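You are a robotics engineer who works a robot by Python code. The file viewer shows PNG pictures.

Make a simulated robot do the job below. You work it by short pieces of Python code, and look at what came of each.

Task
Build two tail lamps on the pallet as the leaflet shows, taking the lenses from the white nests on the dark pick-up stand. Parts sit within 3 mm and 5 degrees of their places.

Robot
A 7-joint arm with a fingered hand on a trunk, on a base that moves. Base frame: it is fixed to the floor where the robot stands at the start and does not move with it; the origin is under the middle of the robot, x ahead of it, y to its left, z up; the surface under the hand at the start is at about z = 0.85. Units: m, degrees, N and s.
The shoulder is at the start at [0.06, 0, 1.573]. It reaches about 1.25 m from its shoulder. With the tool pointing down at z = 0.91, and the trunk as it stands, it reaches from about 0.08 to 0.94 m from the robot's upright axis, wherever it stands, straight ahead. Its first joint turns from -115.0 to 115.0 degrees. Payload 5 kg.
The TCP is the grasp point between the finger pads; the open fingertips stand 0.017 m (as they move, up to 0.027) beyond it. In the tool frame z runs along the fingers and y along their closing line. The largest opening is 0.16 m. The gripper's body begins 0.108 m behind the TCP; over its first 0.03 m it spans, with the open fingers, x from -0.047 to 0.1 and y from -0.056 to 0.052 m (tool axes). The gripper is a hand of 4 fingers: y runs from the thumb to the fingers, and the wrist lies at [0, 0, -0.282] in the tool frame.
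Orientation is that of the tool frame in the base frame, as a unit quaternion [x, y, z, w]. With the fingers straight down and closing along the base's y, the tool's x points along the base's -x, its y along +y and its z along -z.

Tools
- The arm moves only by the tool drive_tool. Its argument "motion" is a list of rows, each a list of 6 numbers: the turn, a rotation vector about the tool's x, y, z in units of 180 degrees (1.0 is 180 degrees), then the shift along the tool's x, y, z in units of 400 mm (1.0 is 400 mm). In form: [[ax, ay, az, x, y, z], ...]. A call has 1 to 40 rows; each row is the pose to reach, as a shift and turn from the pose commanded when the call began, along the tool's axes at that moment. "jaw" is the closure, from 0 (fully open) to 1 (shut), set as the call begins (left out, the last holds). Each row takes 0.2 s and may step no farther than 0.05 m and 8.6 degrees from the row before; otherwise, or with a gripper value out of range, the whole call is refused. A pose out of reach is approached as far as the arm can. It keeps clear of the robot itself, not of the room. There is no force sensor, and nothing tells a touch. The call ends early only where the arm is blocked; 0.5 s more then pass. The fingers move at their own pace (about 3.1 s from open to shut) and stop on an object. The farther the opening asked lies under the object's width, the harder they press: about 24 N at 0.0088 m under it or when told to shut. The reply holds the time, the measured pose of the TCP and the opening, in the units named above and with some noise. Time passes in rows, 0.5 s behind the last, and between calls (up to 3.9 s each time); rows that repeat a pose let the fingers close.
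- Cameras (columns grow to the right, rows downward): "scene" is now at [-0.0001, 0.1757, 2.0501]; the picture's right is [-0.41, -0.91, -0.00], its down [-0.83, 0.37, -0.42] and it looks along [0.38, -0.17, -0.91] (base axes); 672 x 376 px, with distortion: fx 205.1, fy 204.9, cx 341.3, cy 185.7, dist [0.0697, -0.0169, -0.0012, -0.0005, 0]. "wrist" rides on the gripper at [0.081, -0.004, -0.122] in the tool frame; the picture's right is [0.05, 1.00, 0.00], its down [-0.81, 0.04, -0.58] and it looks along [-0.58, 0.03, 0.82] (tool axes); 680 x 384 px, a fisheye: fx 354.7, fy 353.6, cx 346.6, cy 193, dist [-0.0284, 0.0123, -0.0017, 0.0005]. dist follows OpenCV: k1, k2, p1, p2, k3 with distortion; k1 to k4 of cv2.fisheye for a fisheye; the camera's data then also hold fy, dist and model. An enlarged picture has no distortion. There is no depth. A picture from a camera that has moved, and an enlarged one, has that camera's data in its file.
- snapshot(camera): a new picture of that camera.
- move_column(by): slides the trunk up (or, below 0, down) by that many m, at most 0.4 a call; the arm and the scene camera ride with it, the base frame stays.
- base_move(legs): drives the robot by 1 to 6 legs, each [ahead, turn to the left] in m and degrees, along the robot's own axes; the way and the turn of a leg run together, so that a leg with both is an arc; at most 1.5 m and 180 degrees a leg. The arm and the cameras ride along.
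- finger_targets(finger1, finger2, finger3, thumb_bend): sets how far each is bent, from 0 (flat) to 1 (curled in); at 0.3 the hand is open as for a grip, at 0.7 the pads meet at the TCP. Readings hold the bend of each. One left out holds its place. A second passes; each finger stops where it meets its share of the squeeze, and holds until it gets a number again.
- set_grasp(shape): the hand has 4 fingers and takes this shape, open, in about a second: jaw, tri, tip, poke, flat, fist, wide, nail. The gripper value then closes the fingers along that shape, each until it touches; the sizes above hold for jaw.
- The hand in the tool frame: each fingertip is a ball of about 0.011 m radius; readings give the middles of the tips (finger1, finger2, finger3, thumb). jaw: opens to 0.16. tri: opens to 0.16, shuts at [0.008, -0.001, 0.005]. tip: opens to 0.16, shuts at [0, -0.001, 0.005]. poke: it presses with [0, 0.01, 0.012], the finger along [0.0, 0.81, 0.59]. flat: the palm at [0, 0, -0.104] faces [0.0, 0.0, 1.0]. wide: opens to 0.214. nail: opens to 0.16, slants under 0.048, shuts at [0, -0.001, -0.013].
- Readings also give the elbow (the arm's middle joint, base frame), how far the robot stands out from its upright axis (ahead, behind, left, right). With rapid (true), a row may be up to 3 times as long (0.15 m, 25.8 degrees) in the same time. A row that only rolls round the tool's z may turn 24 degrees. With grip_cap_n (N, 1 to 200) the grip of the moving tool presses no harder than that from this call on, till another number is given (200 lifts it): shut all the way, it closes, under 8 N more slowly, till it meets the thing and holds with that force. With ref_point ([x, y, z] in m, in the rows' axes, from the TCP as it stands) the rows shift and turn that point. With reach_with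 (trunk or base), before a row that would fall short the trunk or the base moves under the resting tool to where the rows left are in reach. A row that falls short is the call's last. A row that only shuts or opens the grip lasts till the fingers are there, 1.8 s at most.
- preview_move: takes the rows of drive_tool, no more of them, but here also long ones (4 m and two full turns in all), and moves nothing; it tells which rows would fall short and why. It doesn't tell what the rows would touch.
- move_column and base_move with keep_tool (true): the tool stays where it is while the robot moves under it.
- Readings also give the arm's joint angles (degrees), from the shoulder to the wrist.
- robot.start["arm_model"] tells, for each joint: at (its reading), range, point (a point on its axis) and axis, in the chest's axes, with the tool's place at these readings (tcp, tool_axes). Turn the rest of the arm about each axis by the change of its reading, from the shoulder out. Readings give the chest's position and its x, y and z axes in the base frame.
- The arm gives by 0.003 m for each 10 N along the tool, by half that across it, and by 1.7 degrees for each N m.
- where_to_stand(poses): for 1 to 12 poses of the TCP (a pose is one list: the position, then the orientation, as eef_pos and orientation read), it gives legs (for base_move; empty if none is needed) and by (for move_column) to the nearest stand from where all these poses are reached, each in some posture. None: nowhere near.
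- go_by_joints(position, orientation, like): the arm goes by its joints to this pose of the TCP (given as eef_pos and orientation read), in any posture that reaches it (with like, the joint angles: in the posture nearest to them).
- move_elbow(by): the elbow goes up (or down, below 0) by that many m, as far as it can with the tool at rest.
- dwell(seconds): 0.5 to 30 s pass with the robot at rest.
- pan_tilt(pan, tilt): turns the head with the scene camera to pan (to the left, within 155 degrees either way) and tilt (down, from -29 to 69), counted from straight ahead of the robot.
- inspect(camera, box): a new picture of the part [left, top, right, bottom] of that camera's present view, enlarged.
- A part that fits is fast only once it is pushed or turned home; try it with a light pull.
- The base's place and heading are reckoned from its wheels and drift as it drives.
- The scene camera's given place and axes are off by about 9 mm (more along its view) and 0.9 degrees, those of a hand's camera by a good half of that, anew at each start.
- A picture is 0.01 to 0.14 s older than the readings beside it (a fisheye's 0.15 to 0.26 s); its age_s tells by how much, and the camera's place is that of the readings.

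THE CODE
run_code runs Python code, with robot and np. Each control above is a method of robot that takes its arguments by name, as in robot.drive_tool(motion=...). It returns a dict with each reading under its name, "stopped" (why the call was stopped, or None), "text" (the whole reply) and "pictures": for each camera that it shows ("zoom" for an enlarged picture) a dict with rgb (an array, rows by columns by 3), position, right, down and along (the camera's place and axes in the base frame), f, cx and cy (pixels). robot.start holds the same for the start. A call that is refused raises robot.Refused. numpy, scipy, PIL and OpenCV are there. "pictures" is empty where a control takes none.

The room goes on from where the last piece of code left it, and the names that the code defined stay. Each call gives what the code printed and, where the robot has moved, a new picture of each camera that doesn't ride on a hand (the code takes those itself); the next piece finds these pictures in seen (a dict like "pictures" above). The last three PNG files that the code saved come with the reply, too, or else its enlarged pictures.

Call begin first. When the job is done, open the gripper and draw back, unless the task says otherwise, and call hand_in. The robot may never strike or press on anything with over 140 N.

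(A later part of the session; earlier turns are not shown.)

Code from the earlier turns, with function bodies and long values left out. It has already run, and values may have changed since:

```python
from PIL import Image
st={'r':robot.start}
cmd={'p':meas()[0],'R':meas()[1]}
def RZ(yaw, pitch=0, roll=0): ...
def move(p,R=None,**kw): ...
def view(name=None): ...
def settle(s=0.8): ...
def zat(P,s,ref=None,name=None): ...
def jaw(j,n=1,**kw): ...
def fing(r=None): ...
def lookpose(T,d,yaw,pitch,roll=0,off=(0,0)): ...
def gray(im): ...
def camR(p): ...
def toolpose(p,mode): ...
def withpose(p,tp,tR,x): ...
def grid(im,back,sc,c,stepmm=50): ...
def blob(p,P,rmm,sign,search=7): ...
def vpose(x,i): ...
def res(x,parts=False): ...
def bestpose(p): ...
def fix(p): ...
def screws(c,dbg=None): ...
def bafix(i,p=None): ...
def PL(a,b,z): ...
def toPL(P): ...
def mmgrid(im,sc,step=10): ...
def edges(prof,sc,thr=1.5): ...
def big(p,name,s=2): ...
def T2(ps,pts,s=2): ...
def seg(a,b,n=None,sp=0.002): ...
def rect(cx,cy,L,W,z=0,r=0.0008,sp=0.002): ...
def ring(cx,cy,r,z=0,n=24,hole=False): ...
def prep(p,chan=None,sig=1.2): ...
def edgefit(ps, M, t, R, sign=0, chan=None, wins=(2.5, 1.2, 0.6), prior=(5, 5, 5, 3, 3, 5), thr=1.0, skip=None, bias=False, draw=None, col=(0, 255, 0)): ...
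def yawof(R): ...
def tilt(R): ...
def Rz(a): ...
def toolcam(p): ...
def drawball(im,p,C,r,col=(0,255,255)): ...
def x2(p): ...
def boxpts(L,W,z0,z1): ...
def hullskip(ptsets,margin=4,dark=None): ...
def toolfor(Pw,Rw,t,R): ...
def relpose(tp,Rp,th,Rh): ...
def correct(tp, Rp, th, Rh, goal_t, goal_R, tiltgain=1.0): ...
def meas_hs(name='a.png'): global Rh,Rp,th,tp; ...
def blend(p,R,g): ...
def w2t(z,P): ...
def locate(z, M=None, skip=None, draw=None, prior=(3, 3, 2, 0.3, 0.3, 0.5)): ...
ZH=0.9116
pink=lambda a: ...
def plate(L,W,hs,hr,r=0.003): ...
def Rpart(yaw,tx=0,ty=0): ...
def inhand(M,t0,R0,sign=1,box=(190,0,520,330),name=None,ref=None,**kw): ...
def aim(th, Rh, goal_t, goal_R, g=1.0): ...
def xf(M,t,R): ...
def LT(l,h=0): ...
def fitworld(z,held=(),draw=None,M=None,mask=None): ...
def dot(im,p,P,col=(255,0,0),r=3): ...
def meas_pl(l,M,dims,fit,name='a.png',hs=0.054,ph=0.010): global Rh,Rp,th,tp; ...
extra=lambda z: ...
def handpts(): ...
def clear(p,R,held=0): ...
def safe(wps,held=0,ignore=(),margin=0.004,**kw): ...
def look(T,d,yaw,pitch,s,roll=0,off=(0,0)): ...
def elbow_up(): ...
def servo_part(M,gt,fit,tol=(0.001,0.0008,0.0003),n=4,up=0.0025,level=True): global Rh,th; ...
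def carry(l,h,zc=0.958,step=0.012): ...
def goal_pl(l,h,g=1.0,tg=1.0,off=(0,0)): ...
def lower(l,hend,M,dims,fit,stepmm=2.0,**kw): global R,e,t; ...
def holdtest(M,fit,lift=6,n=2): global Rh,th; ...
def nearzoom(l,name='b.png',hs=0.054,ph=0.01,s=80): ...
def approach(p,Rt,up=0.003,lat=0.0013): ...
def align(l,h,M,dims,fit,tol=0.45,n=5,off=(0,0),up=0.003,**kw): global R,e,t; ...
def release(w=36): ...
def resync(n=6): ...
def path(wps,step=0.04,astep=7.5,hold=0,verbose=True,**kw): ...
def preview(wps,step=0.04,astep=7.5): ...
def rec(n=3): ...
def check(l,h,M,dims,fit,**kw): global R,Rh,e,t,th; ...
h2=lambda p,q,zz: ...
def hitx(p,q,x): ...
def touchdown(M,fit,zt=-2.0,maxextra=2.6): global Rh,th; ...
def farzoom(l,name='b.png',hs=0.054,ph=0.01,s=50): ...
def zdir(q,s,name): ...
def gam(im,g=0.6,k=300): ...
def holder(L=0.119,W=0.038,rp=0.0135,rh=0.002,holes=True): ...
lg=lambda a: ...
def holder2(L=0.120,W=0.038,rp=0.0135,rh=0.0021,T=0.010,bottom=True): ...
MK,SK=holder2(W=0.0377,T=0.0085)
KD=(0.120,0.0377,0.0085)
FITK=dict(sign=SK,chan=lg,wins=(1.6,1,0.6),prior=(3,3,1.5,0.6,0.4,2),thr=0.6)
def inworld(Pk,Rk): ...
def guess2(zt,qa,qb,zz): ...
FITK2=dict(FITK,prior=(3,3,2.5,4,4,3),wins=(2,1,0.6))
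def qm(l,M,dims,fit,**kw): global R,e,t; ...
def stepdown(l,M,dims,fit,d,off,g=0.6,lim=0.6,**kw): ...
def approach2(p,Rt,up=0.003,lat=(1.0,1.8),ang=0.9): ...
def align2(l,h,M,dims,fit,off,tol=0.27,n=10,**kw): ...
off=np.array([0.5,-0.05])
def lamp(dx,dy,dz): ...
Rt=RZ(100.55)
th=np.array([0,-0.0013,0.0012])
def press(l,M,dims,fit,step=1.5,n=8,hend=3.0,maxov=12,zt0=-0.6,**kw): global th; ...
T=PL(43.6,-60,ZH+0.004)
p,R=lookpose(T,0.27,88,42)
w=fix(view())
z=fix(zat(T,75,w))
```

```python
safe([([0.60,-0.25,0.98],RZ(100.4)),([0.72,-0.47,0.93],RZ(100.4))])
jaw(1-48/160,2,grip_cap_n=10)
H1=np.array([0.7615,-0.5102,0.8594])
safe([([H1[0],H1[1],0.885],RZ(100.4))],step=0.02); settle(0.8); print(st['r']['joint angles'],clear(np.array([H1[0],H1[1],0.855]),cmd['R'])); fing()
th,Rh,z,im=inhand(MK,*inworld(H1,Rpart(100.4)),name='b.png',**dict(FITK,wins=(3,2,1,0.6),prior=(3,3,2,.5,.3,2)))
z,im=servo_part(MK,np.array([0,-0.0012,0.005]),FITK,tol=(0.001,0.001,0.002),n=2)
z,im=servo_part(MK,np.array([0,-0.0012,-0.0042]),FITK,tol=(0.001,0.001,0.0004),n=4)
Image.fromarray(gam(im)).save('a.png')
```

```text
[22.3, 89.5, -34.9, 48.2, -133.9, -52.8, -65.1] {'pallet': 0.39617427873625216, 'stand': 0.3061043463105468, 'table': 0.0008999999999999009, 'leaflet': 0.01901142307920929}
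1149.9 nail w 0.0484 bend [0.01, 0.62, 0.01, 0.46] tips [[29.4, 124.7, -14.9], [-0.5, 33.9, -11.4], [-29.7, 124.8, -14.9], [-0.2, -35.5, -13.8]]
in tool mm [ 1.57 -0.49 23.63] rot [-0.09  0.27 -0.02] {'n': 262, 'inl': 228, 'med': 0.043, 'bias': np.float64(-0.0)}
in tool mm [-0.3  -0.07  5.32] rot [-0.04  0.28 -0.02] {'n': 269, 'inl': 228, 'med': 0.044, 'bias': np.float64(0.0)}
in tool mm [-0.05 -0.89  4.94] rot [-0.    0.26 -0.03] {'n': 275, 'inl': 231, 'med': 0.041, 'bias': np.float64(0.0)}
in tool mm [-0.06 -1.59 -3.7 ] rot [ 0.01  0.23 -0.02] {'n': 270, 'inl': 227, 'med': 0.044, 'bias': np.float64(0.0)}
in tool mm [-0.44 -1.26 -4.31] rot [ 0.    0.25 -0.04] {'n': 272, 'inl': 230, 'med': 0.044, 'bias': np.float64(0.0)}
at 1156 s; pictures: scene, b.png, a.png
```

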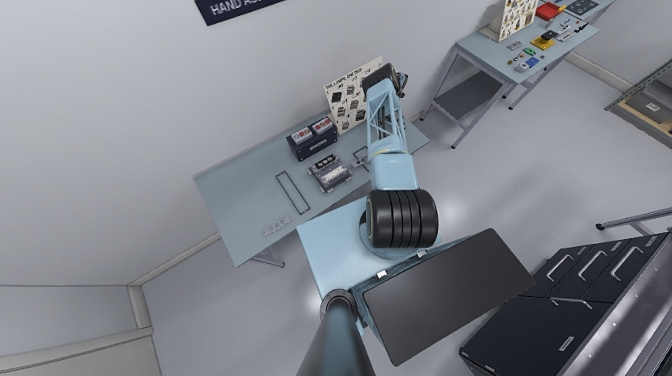

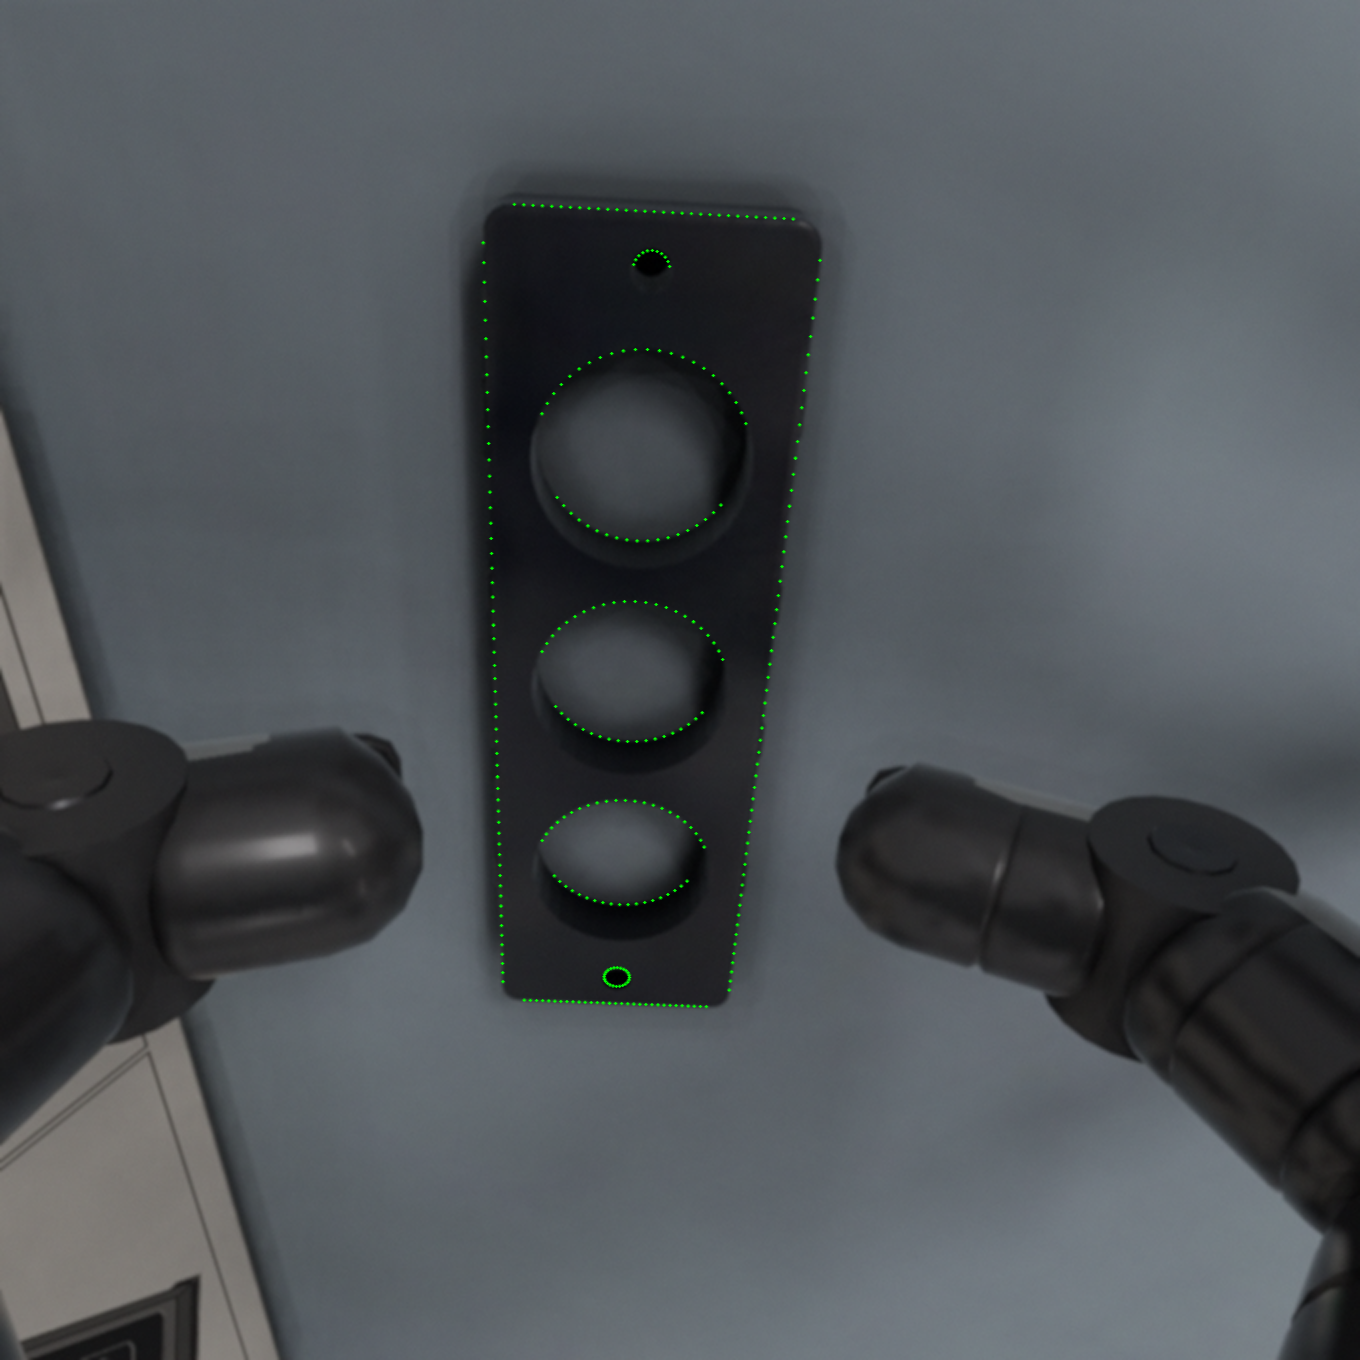

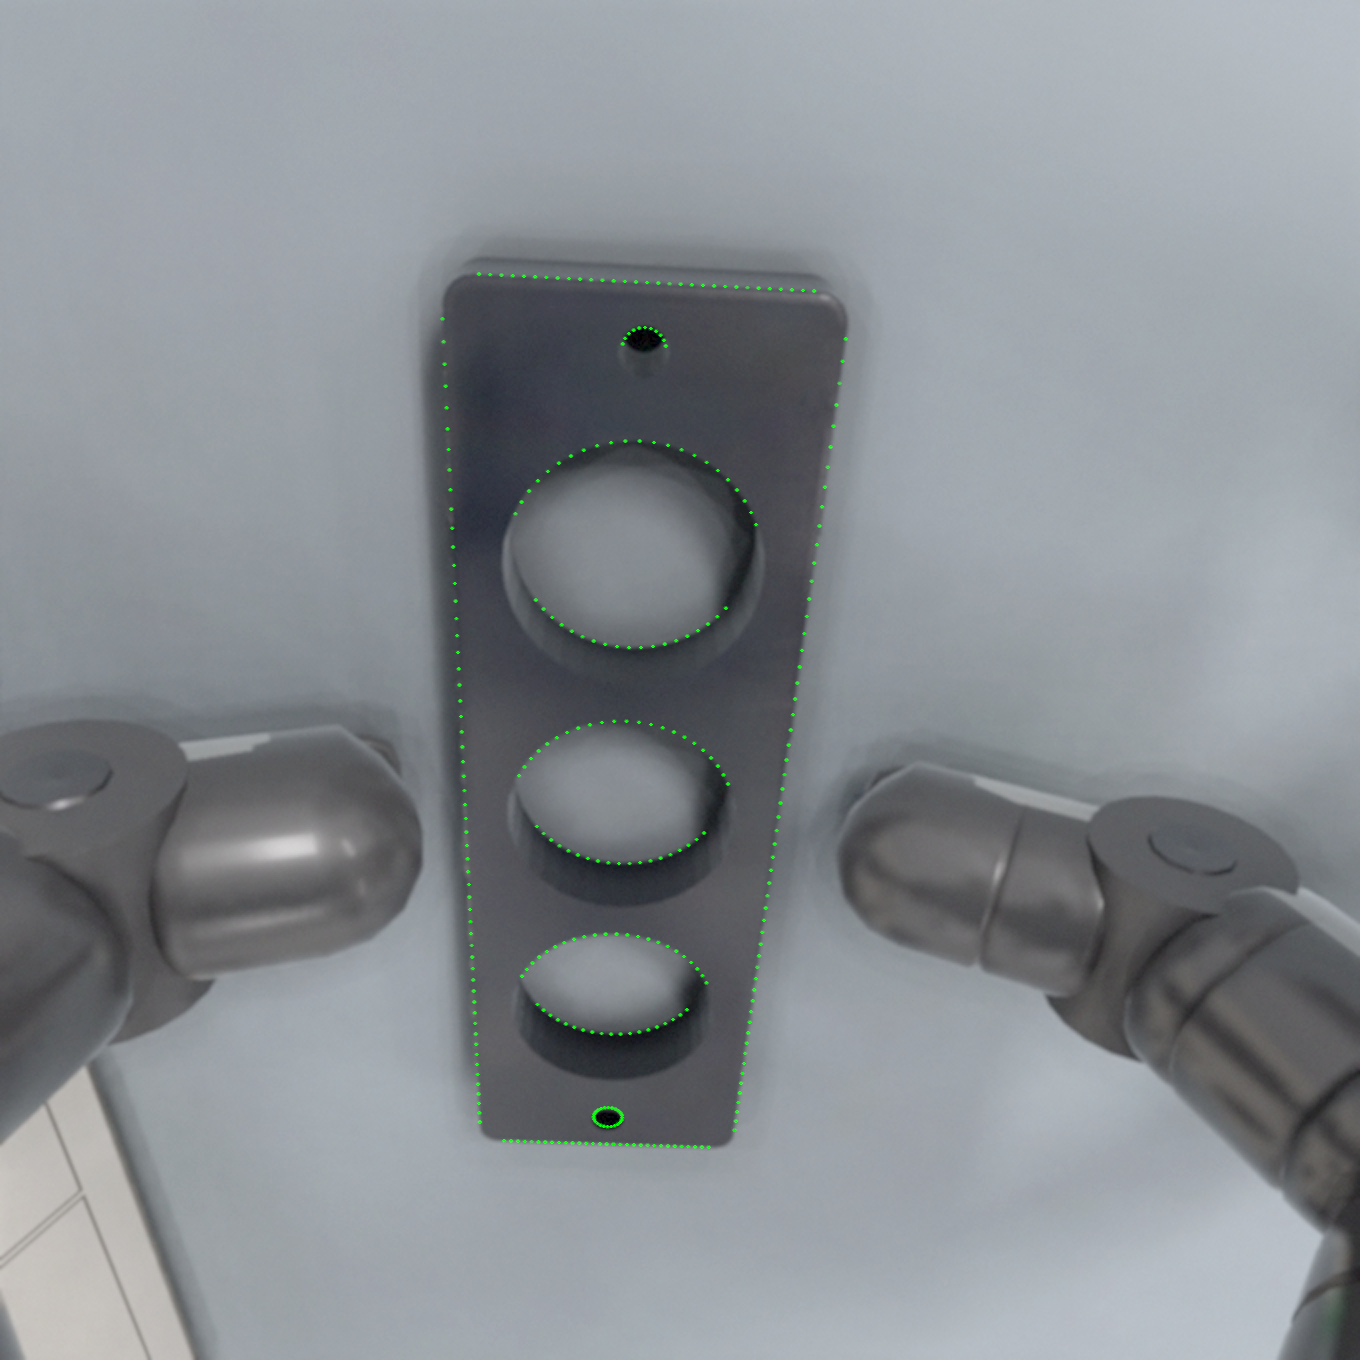

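```python
jaw(1,3,grip_cap_n=3); settle(1.5); fing(); th,Rh,z,im=inhand(MK,th,Rh,**FITK2)
holdtest(MK,FITK2,lift=7,n=2)
```

```text
1159.4 nail w 0.0293 bend [0.09, 0.69, 0.14, 0.52] tips [[29.9, 115.1, -7.1], [0.0, 24.2, -12.0], [-30.4, 110.7, -4.7], [0.1, -29.2, -13.6]]
in tool mm [-0.45 -1.79 -3.6 ] rot [0.1  0.18 0.03] {'n': 265, 'inl': 224, 'med': 0.043, 'bias': np.float64(0.0)}
1161.3 nail w 0.0293 bend [0.09, 0.69, 0.14, 0.52] tips [[29.9, 115.1, -7.1], [0.0, 24.2, -12.0], [-29.5, 110.2, -3.7], [0.1, -29.2, -13.6]]
in tool mm [-0.45 -1.66 -3.37] rot [0.38 0.16 0.  ] {'n': 269, 'inl': 218, 'med': 0.057, 'bias': np.float64(0.0)}
1167.0 nail w 0.0292 bend [0.09, 0.69, 0.14, 0.52] tips [[29.9, 115.1, -7.1], [0.0, 24.2, -12.0], [-29.5, 110.2, -3.7], [0.1, -29.2, -13.6]]
in tool mm [-0.45 -1.64 -3.36] rot [0.42 0.17 0.  ] {'n': 270, 'inl': 225, 'med': 0.053, 'bias': np.float64(0.0)}
1172.6 nail w 0.0292 bend [0.09, 0.69, 0.14, 0.52] tips [[29.9, 115.1, -7.1], [0.0, 24.2, -12.0], [-29.5, 110.2, -3.7], [0.1, -29.2, -13.6]]
in tool mm [-0.44 -1.64 -3.36] rot [0.44 0.18 0.  ] {'n': 266, 'inl': 217, 'med': 0.052, 'bias': np.float64(0.0)}
at 1173 s; pictures: scene, a.png
```

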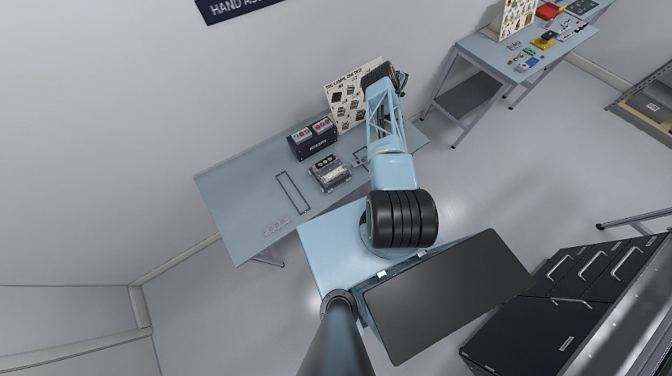

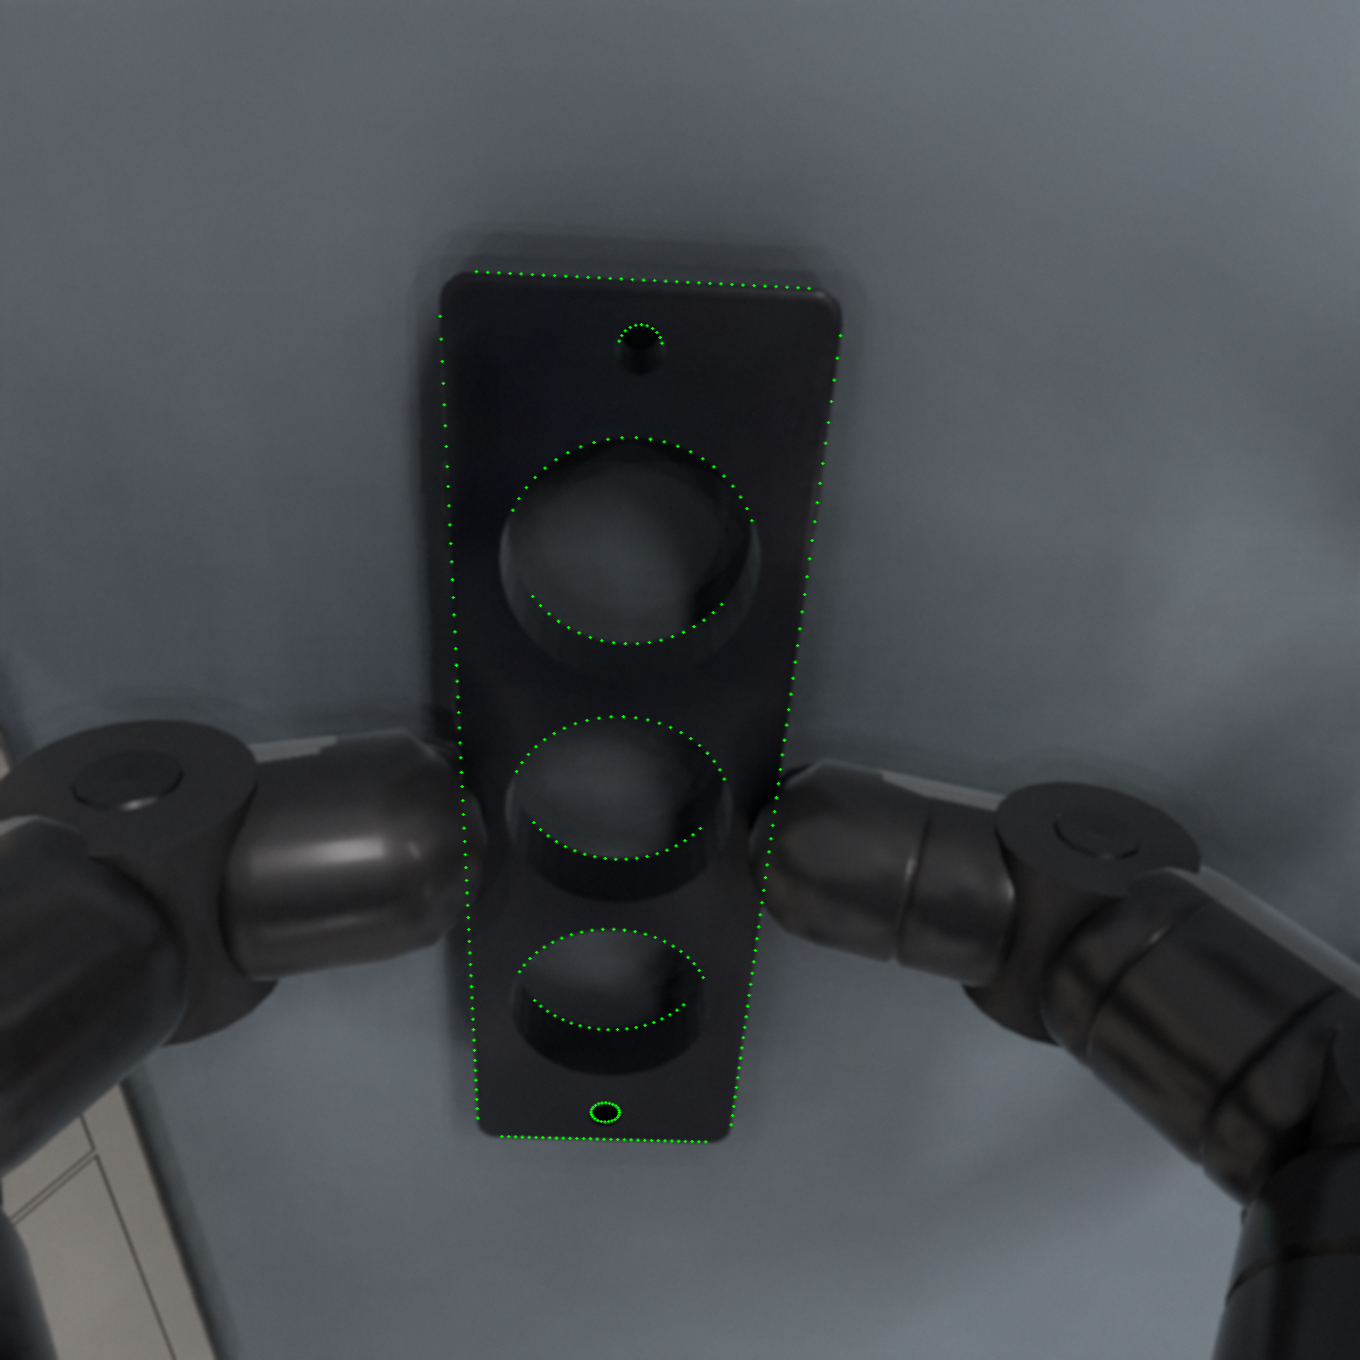

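```python
safe([([cmd['p'][0],cmd['p'][1],0.89],cmd['R']),([0.64,-0.38,0.90],RZ(100.6)),([0.58,-0.28,0.965],RZ(100.6))],held=0.06,step=0.012,astep=4); settle(0.5)
th,Rh,z,im=inhand(MK,th,Rh,**FITK2)
p,Rt=carry('near',25,zc=0.965); settle(0.8); print(st['r']['joint angles'])
t,R,e,z,im=meas_pl('near',MK,KD,FITK2)
off=np.array([0.45,-0.2])
p,Rt=goal_pl('near',45,off=off); path([([p[0],p[1],cmd['p'][2]],Rt),(p,Rt)],step=0.008,verbose=False); settle(0.7); qm('near',MK,KD,FITK2)
p,Rt=goal_pl('near',25,0.7,0.7,off=off); move(p,Rt,step=0.008,verbose=False); settle(0.7); qm('near',MK,KD,FITK2)
print(align2('near',22,MK,KD,FITK2,off,tol=0.45,n=6)); nearzoom('near')
```

```text
Traceback (most recent call last):
  File "code149", line 1, in <module>
    safe([([cmd['p'][0],cmd['p'][1],0.89],cmd['R']),([0.64,-0.38,0.90],RZ(100.6)),([0.58,-0.28,0.965],RZ(100.6))],held=0.06,step=0.012,astep=4); settle(0.5)
    ~~~~^^^^^^^^^^^^^^^^^^^^^^^^^^^^^^^^^^^^^^^^^^^^^^^^^^^^^^^^^^^^^^^^^^^^^^^^^^^^^^^^^^^^^^^^^^^^^^^^^^^^^^^^^^^^^^^^^^^^^^^^^^^^^^^^^^^^^^^
  File "code65", line 24, in safe
    if bad: raise RuntimeError('too close: %s'%bad)
            ^^^^^^^^^^^^^^^^^^^^^^^^^^^^^^^^^^^^^^^
RuntimeError: too close: {'table': 0.0019}
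at 1173 s; pictures: none, as the robot has not moved
```

```python
move([cmd['p'][0],cmd['p'][1],0.89],step=0.01,verbose=False)
safe([([0.64,-0.38,0.90],RZ(100.6)),([0.58,-0.28,0.965],RZ(100.6))],held=0.06,step=0.012,astep=4); settle(0.5)
th,Rh,z,im=inhand(MK,th,Rh,**FITK2)
p,Rt=carry('near',25,zc=0.965); settle(0.8); print(st['r']['joint angles'])
t,R,e,z,im=meas_pl('near',MK,KD,FITK2)
off=np.array([0.45,-0.2])
p,Rt=goal_pl('near',45,off=off); path([([p[0],p[1],cmd['p'][2]],Rt),(p,Rt)],step=0.008,verbose=False); settle(0.7); qm('near',MK,KD,FITK2)
p,Rt=goal_pl('near',25,0.7,0.7,off=off); move(p,Rt,step=0.008,verbose=False); settle(0.7); qm('near',MK,KD,FITK2)
print(align2('near',22,MK,KD,FITK2,off,tol=0.45,n=6)); nearzoom('near')
```

```text
in tool mm [-0.48 -1.67 -3.04] rot [ 0.59 -0.05  0.03] {'n': 300, 'inl': 259, 'med': 0.066, 'bias': np.float64(-0.0)}
1180.2 nail w 0.0292 bend [0.09, 0.69, 0.14, 0.52] tips [[29.9, 115.1, -7.1], [0.0, 24.2, -12.0], [-29.5, 110.2, -3.7], [0.1, -29.2, -13.6]]
1185.7 nail w 0.0292 bend [0.09, 0.69, 0.14, 0.52] tips [[29.9, 115.1, -7.1], [0.0, 24.2, -12.0], [-29.5, 110.2, -3.7], [0.1, -29.2, -13.6]]
[11.4, 54.5, 9.9, 129.8, -113.6, 8.5, -82.1]
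in tool mm [-0.51 -1.68 -2.94] rot [ 0.65 -0.02  0.02] {'n': 307, 'inl': 258, 'med': 0.076, 'bias': np.float64(-0.0)}
 lamp frame: centre [ 3.03 -1.31 54.78] rot [-0.25 -0.34 -0.45] holes (underside) vs pins [[3.08, -0.92, 45.96], [3.07, -1.76, 46.6]] {'n': 168, 'inl': 101, 'med': 0.11, 'bias': np.float64(-0.0)}
  x 0.75 y -0.65,-0.08  under 36.72,36.19 rot 0.24 0.28 0.31 | in tool [-0.51 -1.68 -2.9 ] [ 0.6 -0.   0. ]
  x 1.32 y 0.94,0.10  under 17.13,16.48 rot -0.03 0.35 -0.44 | in tool [-0.47 -1.68 -3.06] [0.7 0.1 0.1]
  x -0.40 y -0.01,0.16  under 14.05,13.84 rot -0.03 0.11 0.09 | in tool [-0.51 -1.66 -2.97] [0.7 0.1 0.1]
  x -0.21 y -0.76,-0.50  under 13.16,12.92 rot -0.12 0.13 0.14 | in tool [-0.51 -1.66 -2.95] [0.7 0.  0.1]
  x 0.35 y -0.40,-0.59  under 14.40,14.10 rot -0.04 0.16 -0.10 | in tool [-0.49 -1.67 -3.03] [0.7 0.1 0.1]
True
at 1195 s; pictures: scene, a.png, b.png
```

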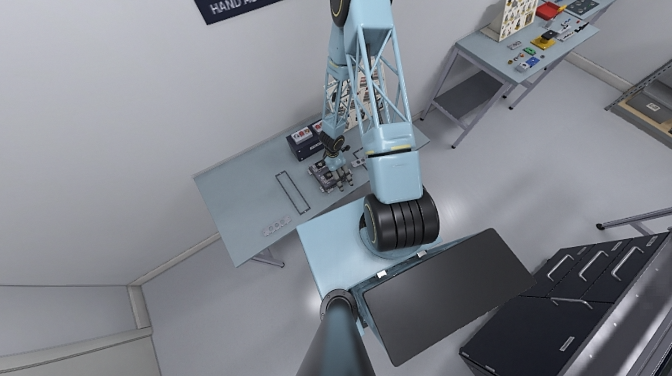

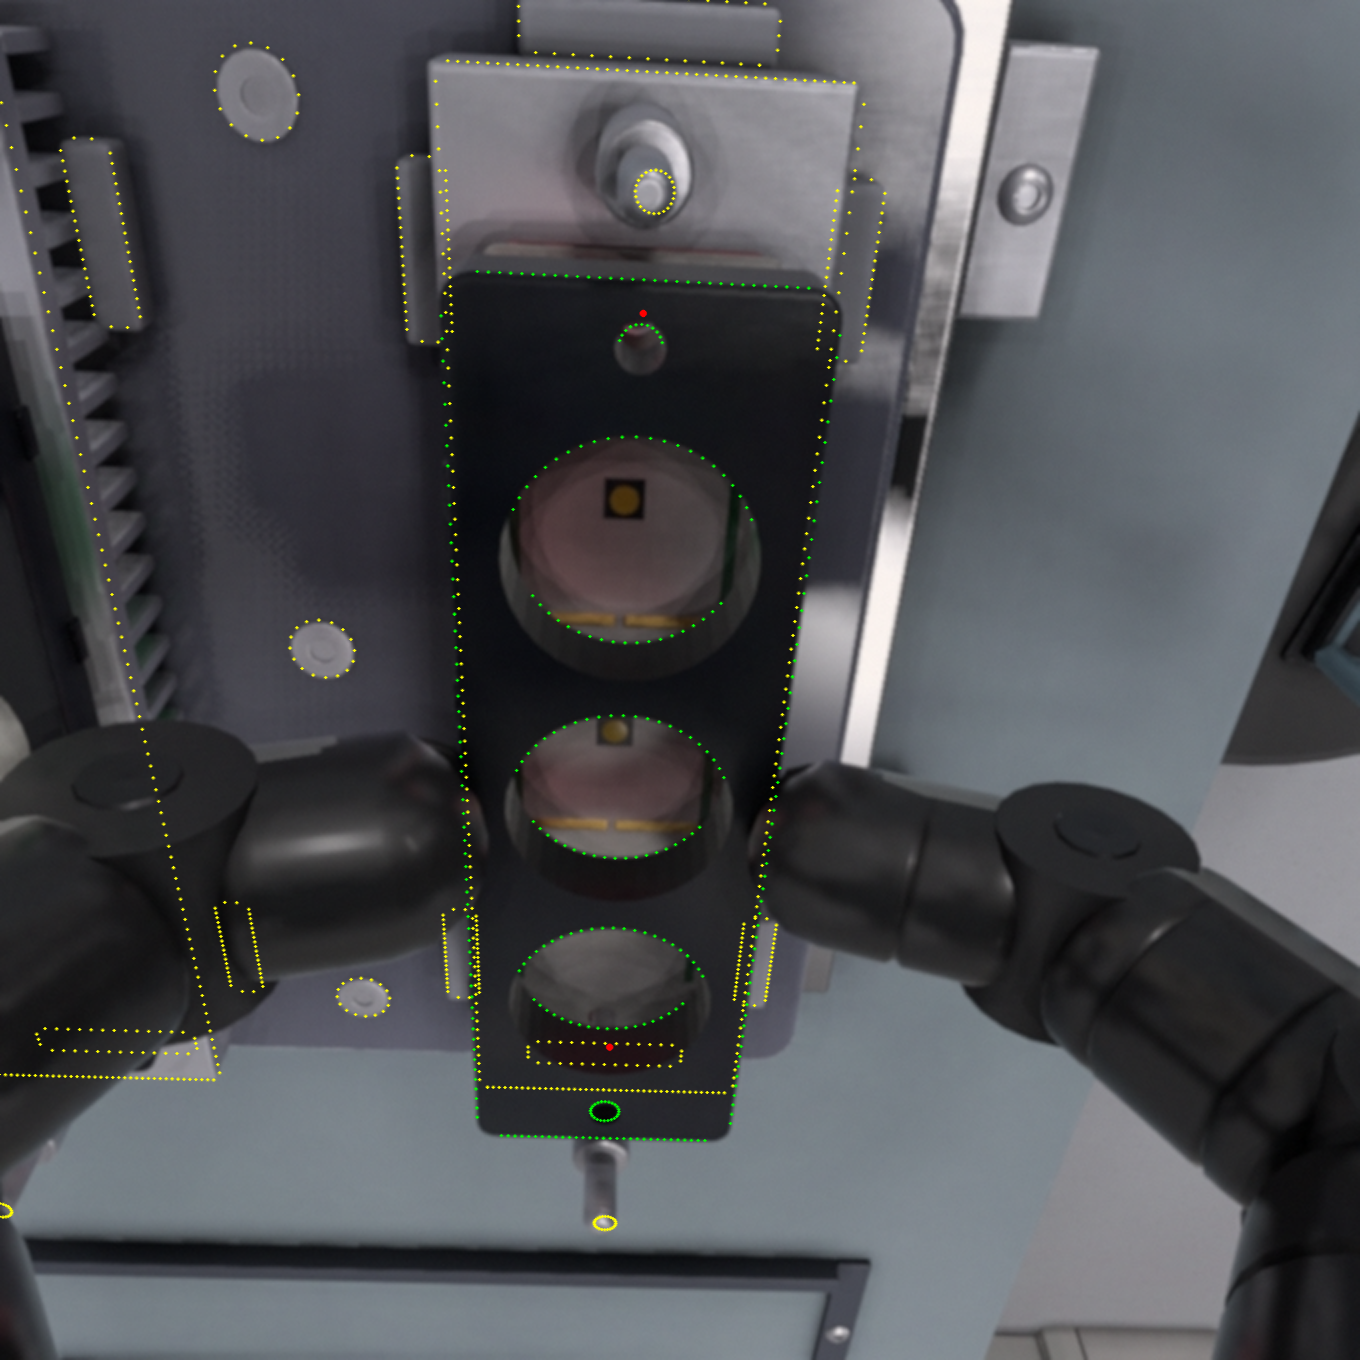

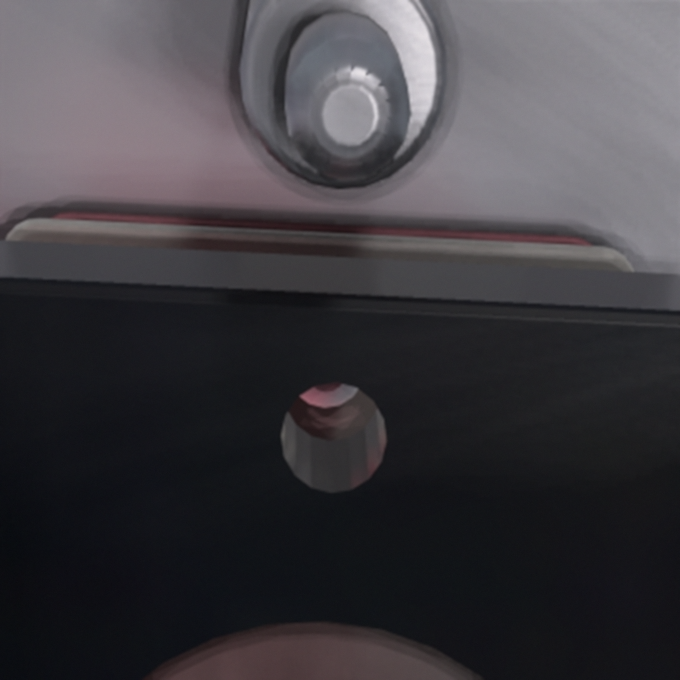

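```python
off=np.array([0.45,-0.7])
for k in range(6):
    u0=e[:,2].mean()
    z,im=stepdown('near',MK,KD,FITK2,1.3,off,g=0.5 if u0>11 else 0)
    if (u0<11.5 and u0-e[:,2].mean()<0.6) or abs(np.degrees(R.as_rotvec()[1]))>1.3 or abs(np.degrees(R.as_rotvec()[0]))>3: break
fing(); nearzoom('near')
```

```text
c 0.05 -0.10  x 0.38 y -0.62,-0.79  under 13.08,12.83 rot 0.02 0.14 -0.09 | in tool [-0.49 -1.67 -3.02] [0.6 0.1 0.1]
c 0.04 0.00  x 0.75 y 0.12,-0.03  under 11.33,11.13 rot 0.10 0.10 -0.08 | in tool [-0.21 -1.67 -2.98] [ 0.5 -0.   0.1]
c -0.15 -0.37  x 0.77 y -0.19,-0.45  under 10.29,9.84 rot -0.04 0.24 -0.13 | in tool [-0.23 -1.49 -2.94] [0.6 0.  0.1]
c -0.00 -0.00  x 0.82 y -0.30,-0.90  under 9.90,8.34 rot -0.71 0.83 -0.31 | in tool [-0.43 -1.19 -3.31] [1.3 0.7 0.3]
c -0.00 -0.00  x 0.80 y -0.32,-0.90  under 9.84,7.69 rot -0.78 1.15 -0.30 | in tool [-0.42 -1.17 -3.55] [1.3 0.9 0.3]
1200.4 nail w 0.03 bend [0.09, 0.68, 0.14, 0.52] tips [[29.9, 115.1, -7.1], [0.0, 24.2, -12.0], [-29.5, 110.2, -3.7], [0.1, -29.2, -13.6]]
at 1200 s; pictures: scene, a.png, b.png
```

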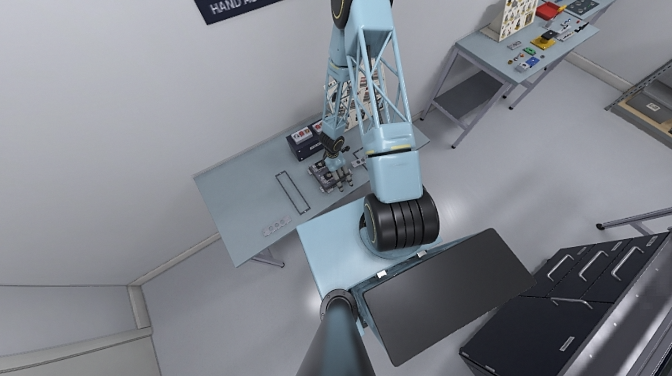

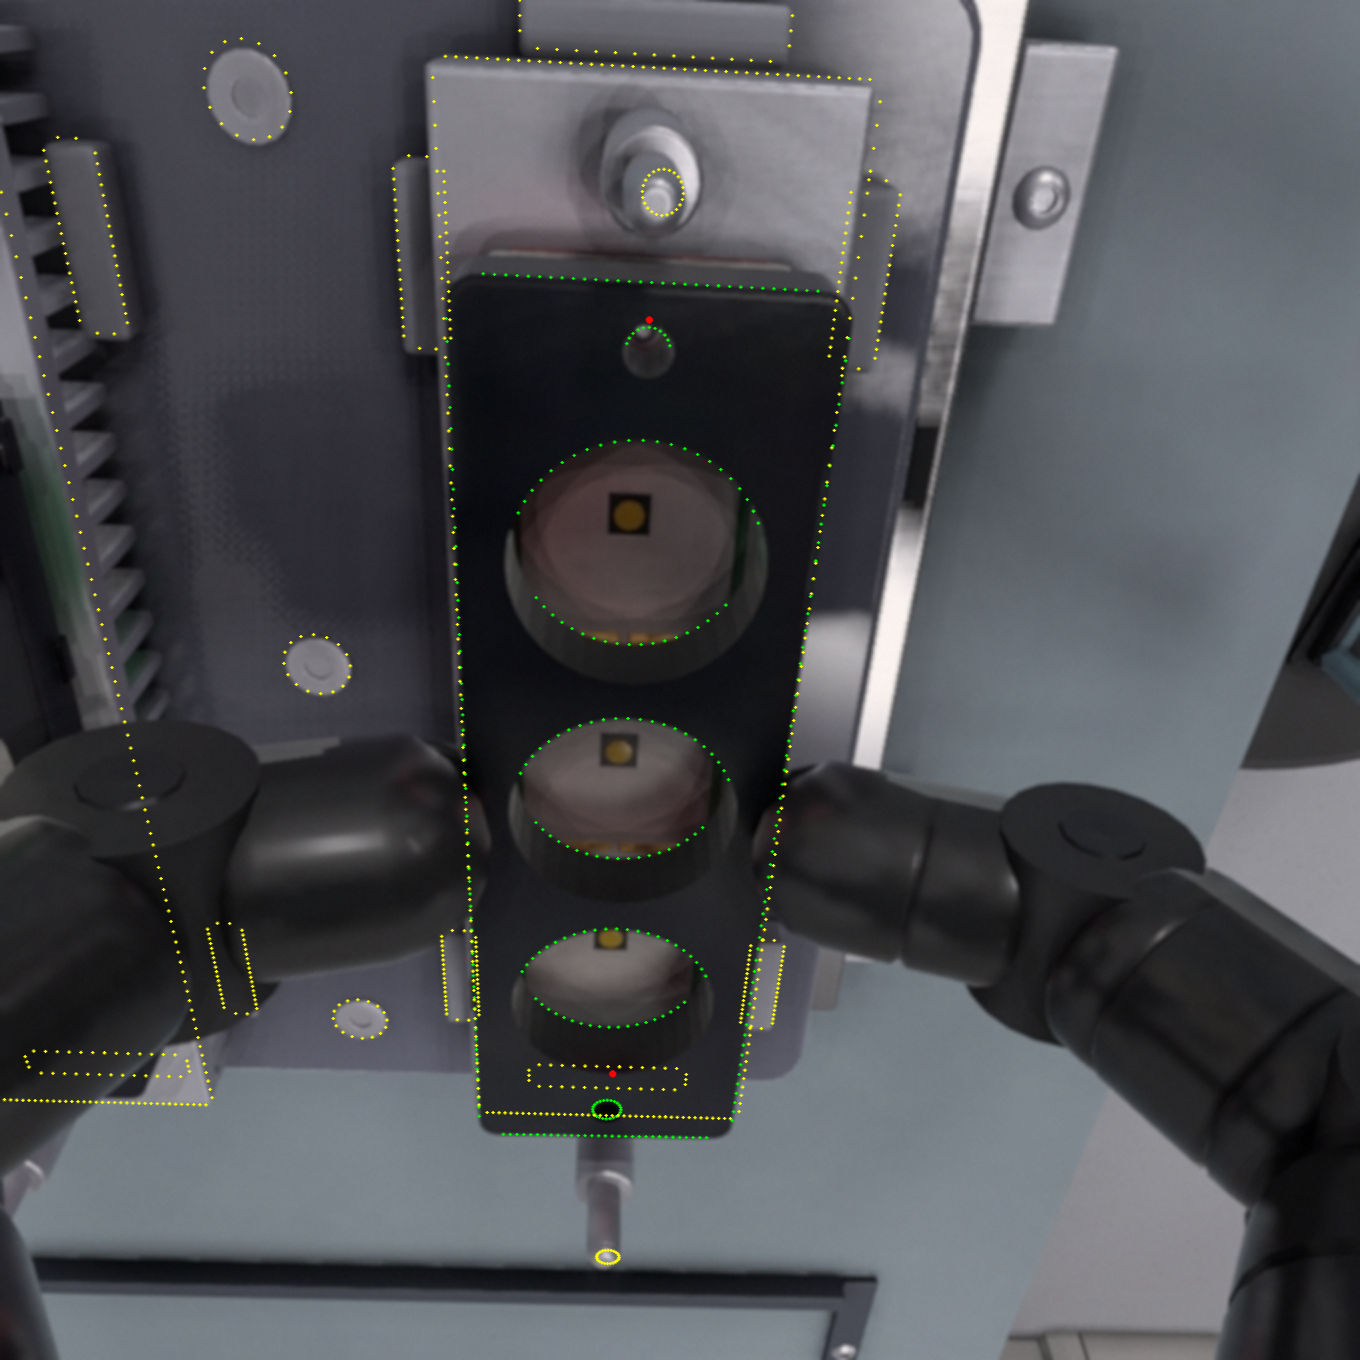

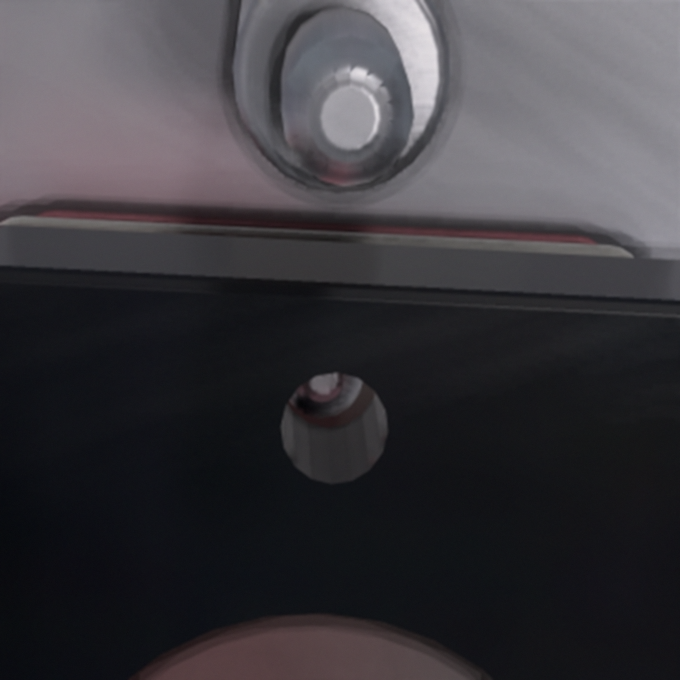

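```python
move(cmd['p']+lamp(-0.2,-0.1,2.6),Rz(0.2)*cmd['R'],verbose=False); settle(0.6); qm('near',MK,KD,FITK2); nearzoom('near','c.png')
for k in range(3):
    u0=e[:,2].mean()
    z,im=stepdown('near',MK,KD,FITK2,1.3,off,g=0)
    if abs(np.degrees(R.as_rotvec()[1]))>1.6 or abs(np.degrees(R.as_rotvec()[0]))>3: break
fing(); nearzoom('near')
```

```text
x 0.79 y -0.37,-0.96  under 9.99,7.82 rot -1.07 1.15 -0.30 | in tool [-0.45 -0.71 -2.17] [1.7 1.  0.3]
c -0.00 -0.00  x 0.78 y -0.40,-1.00  under 9.97,7.73 rot -0.94 1.19 -0.31 | in tool [-0.43 -0.82 -2.47] [1.6 1.  0.3]
c -0.00 -0.00  x 0.78 y -0.28,-0.90  under 9.93,7.65 rot -3.11 1.22 -0.30 | in tool [-0.43 -0.69 -3.38] [3.6 1.  0.3]
1203.5 nail w 0.0292 bend [0.09, 0.68, 0.14, 0.52] tips [[29.9, 115.1, -7.1], [0.7, 25.1, -12.1], [-29.5, 110.2, -3.7], [0.1, -29.3, -13.5]]
at 1204 s; pictures: scene, c.png, a.png, b.png
```

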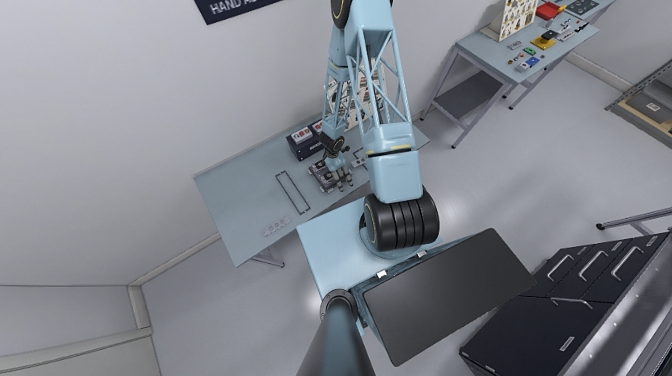

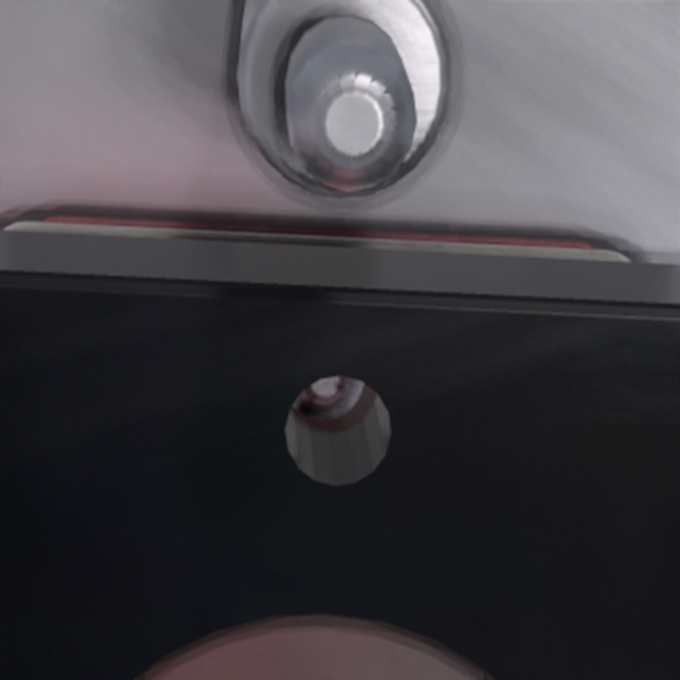

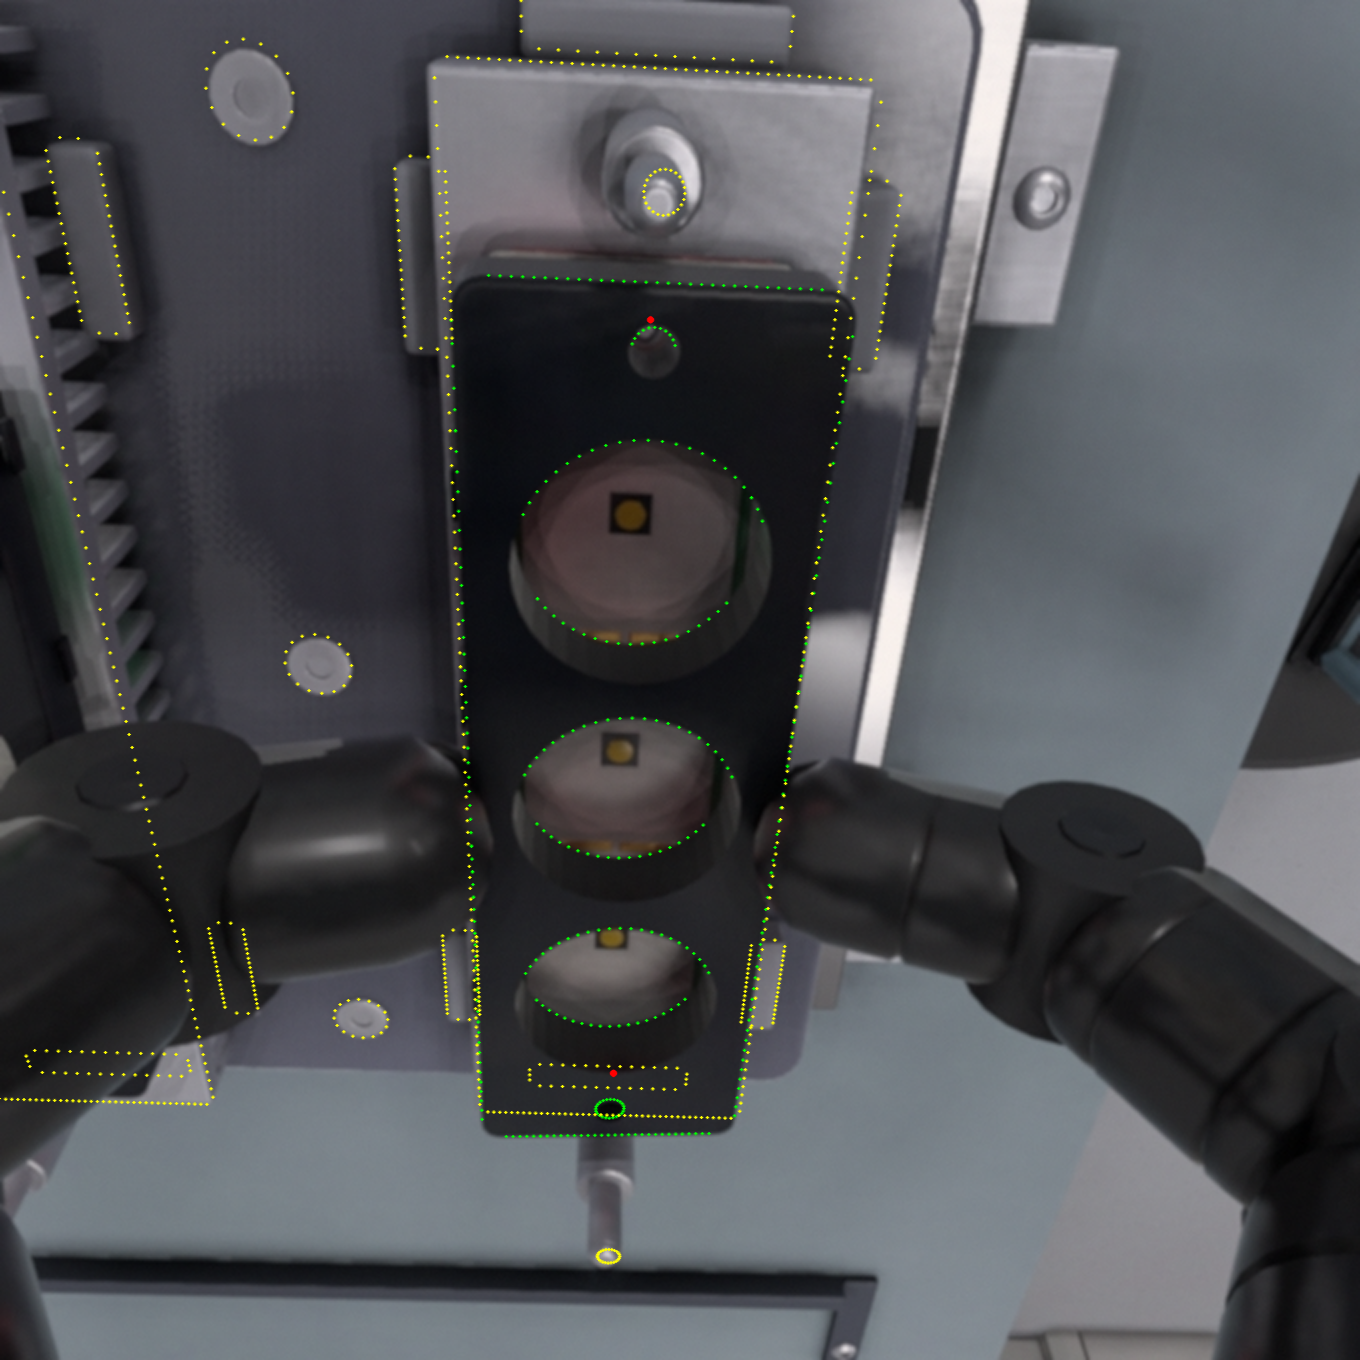

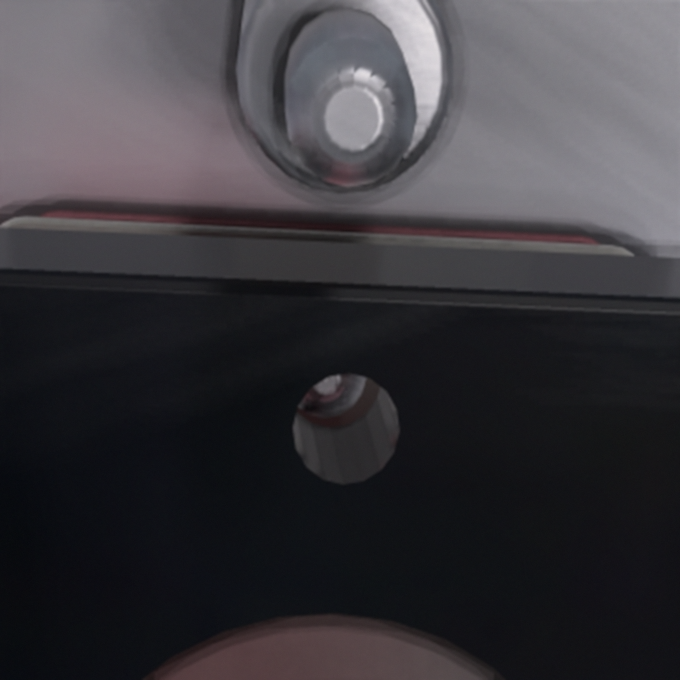

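```python
move(cmd['p']+[0,0,0.0013],verbose=False); settle(0.4)
jaw(1-42/160,2,grip_cap_n=5); settle(0.8); z,im=qm('near',MK,KD,FITK2)
move(cmd['p']+[0,0,0.008],step=0.003,verbose=False); settle(0.6); th=th+[0,0,0.008]; z,im=qm('near',MK,KD,FITK2)
jaw(1-1/160,2,grip_cap_n=200); settle(1.0); fing()
def shift_to(gt,step=0.01):
    global th
    d=th-np.array(gt)/1000; move(cmd['p']+cmd['R'].apply(d),step=step,verbose=False); settle(0.6); th=np.array(gt)/1000
shift_to([-45,-1,4]); z,im=qm('near',MK,KD,FITK2)
```

```text
Traceback (most recent call last):
  File "code153", line 1, in <module>
    move(cmd['p']+[0,0,0.0013],verbose=False); settle(0.4)
                                               ~~~~~~^^^^^
  File "code9", line 2, in settle
    def settle(s=0.8): return upd(robot.dwell(seconds=s))
                                  ~~~~~~~~~~~^^^^^^^^^^^
Refused: 0.4 is not a number from 0.5 to 30
at 1204 s; pictures: scene
```

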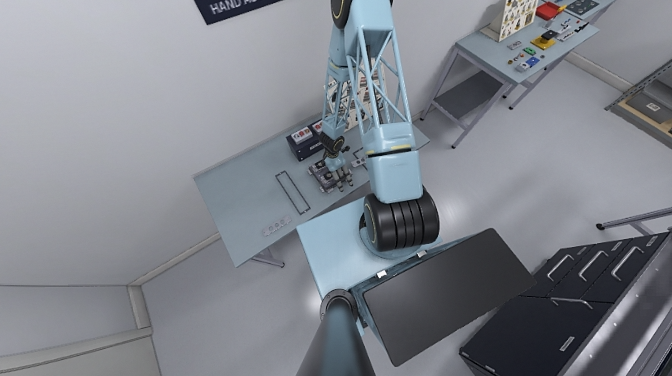

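```python
jaw(1-42/160,2,grip_cap_n=5); settle(0.8); z,im=qm('near',MK,KD,FITK2)
move(cmd['p']+[0,0,0.008],step=0.003,verbose=False); settle(0.6); th=th+[0,0,0.008]; z,im=qm('near',MK,KD,FITK2)
jaw(1-1/160,2,grip_cap_n=200); settle(1.0); fing()
def shift_to(gt,step=0.01):
    global th
    d=th-np.array(gt)/1000; move(cmd['p']+cmd['R'].apply(d),step=step,verbose=False); settle(0.6); th=np.array(gt)/1000
shift_to([-45,-1,4.5]); z,im=qm('near',MK,KD,FITK2)
```

```text
x 0.68 y -0.02,-1.06  under 10.23,7.92 rot -10.57 1.27 -0.44 | in tool [-0.36  0.56 -3.53] [11.1  1.1  0.4]
  x 0.66 y -0.06,-1.11  under 10.31,8.01 rot -10.52 1.27 -0.44 | in tool [-0.89  0.44  4.25] [11.1  1.1  0.4]
1211.7 nail w 0.0 bend [0.17, 0.76, 0.23, 0.86] tips [[30.1, 105.2, -0.3], [0.6, 4.5, -12.9], [-30.3, 99.4, 2.5], [-0.3, -11.1, -15.3]]
  x 0.52 y 0.05,-1.17  under 10.14,8.01 rot -10.55 1.18 -0.54 | in tool [-44.98  -1.12   4.92] [11.1  1.1  0.5]
at 1214 s; pictures: scene, a.png
```

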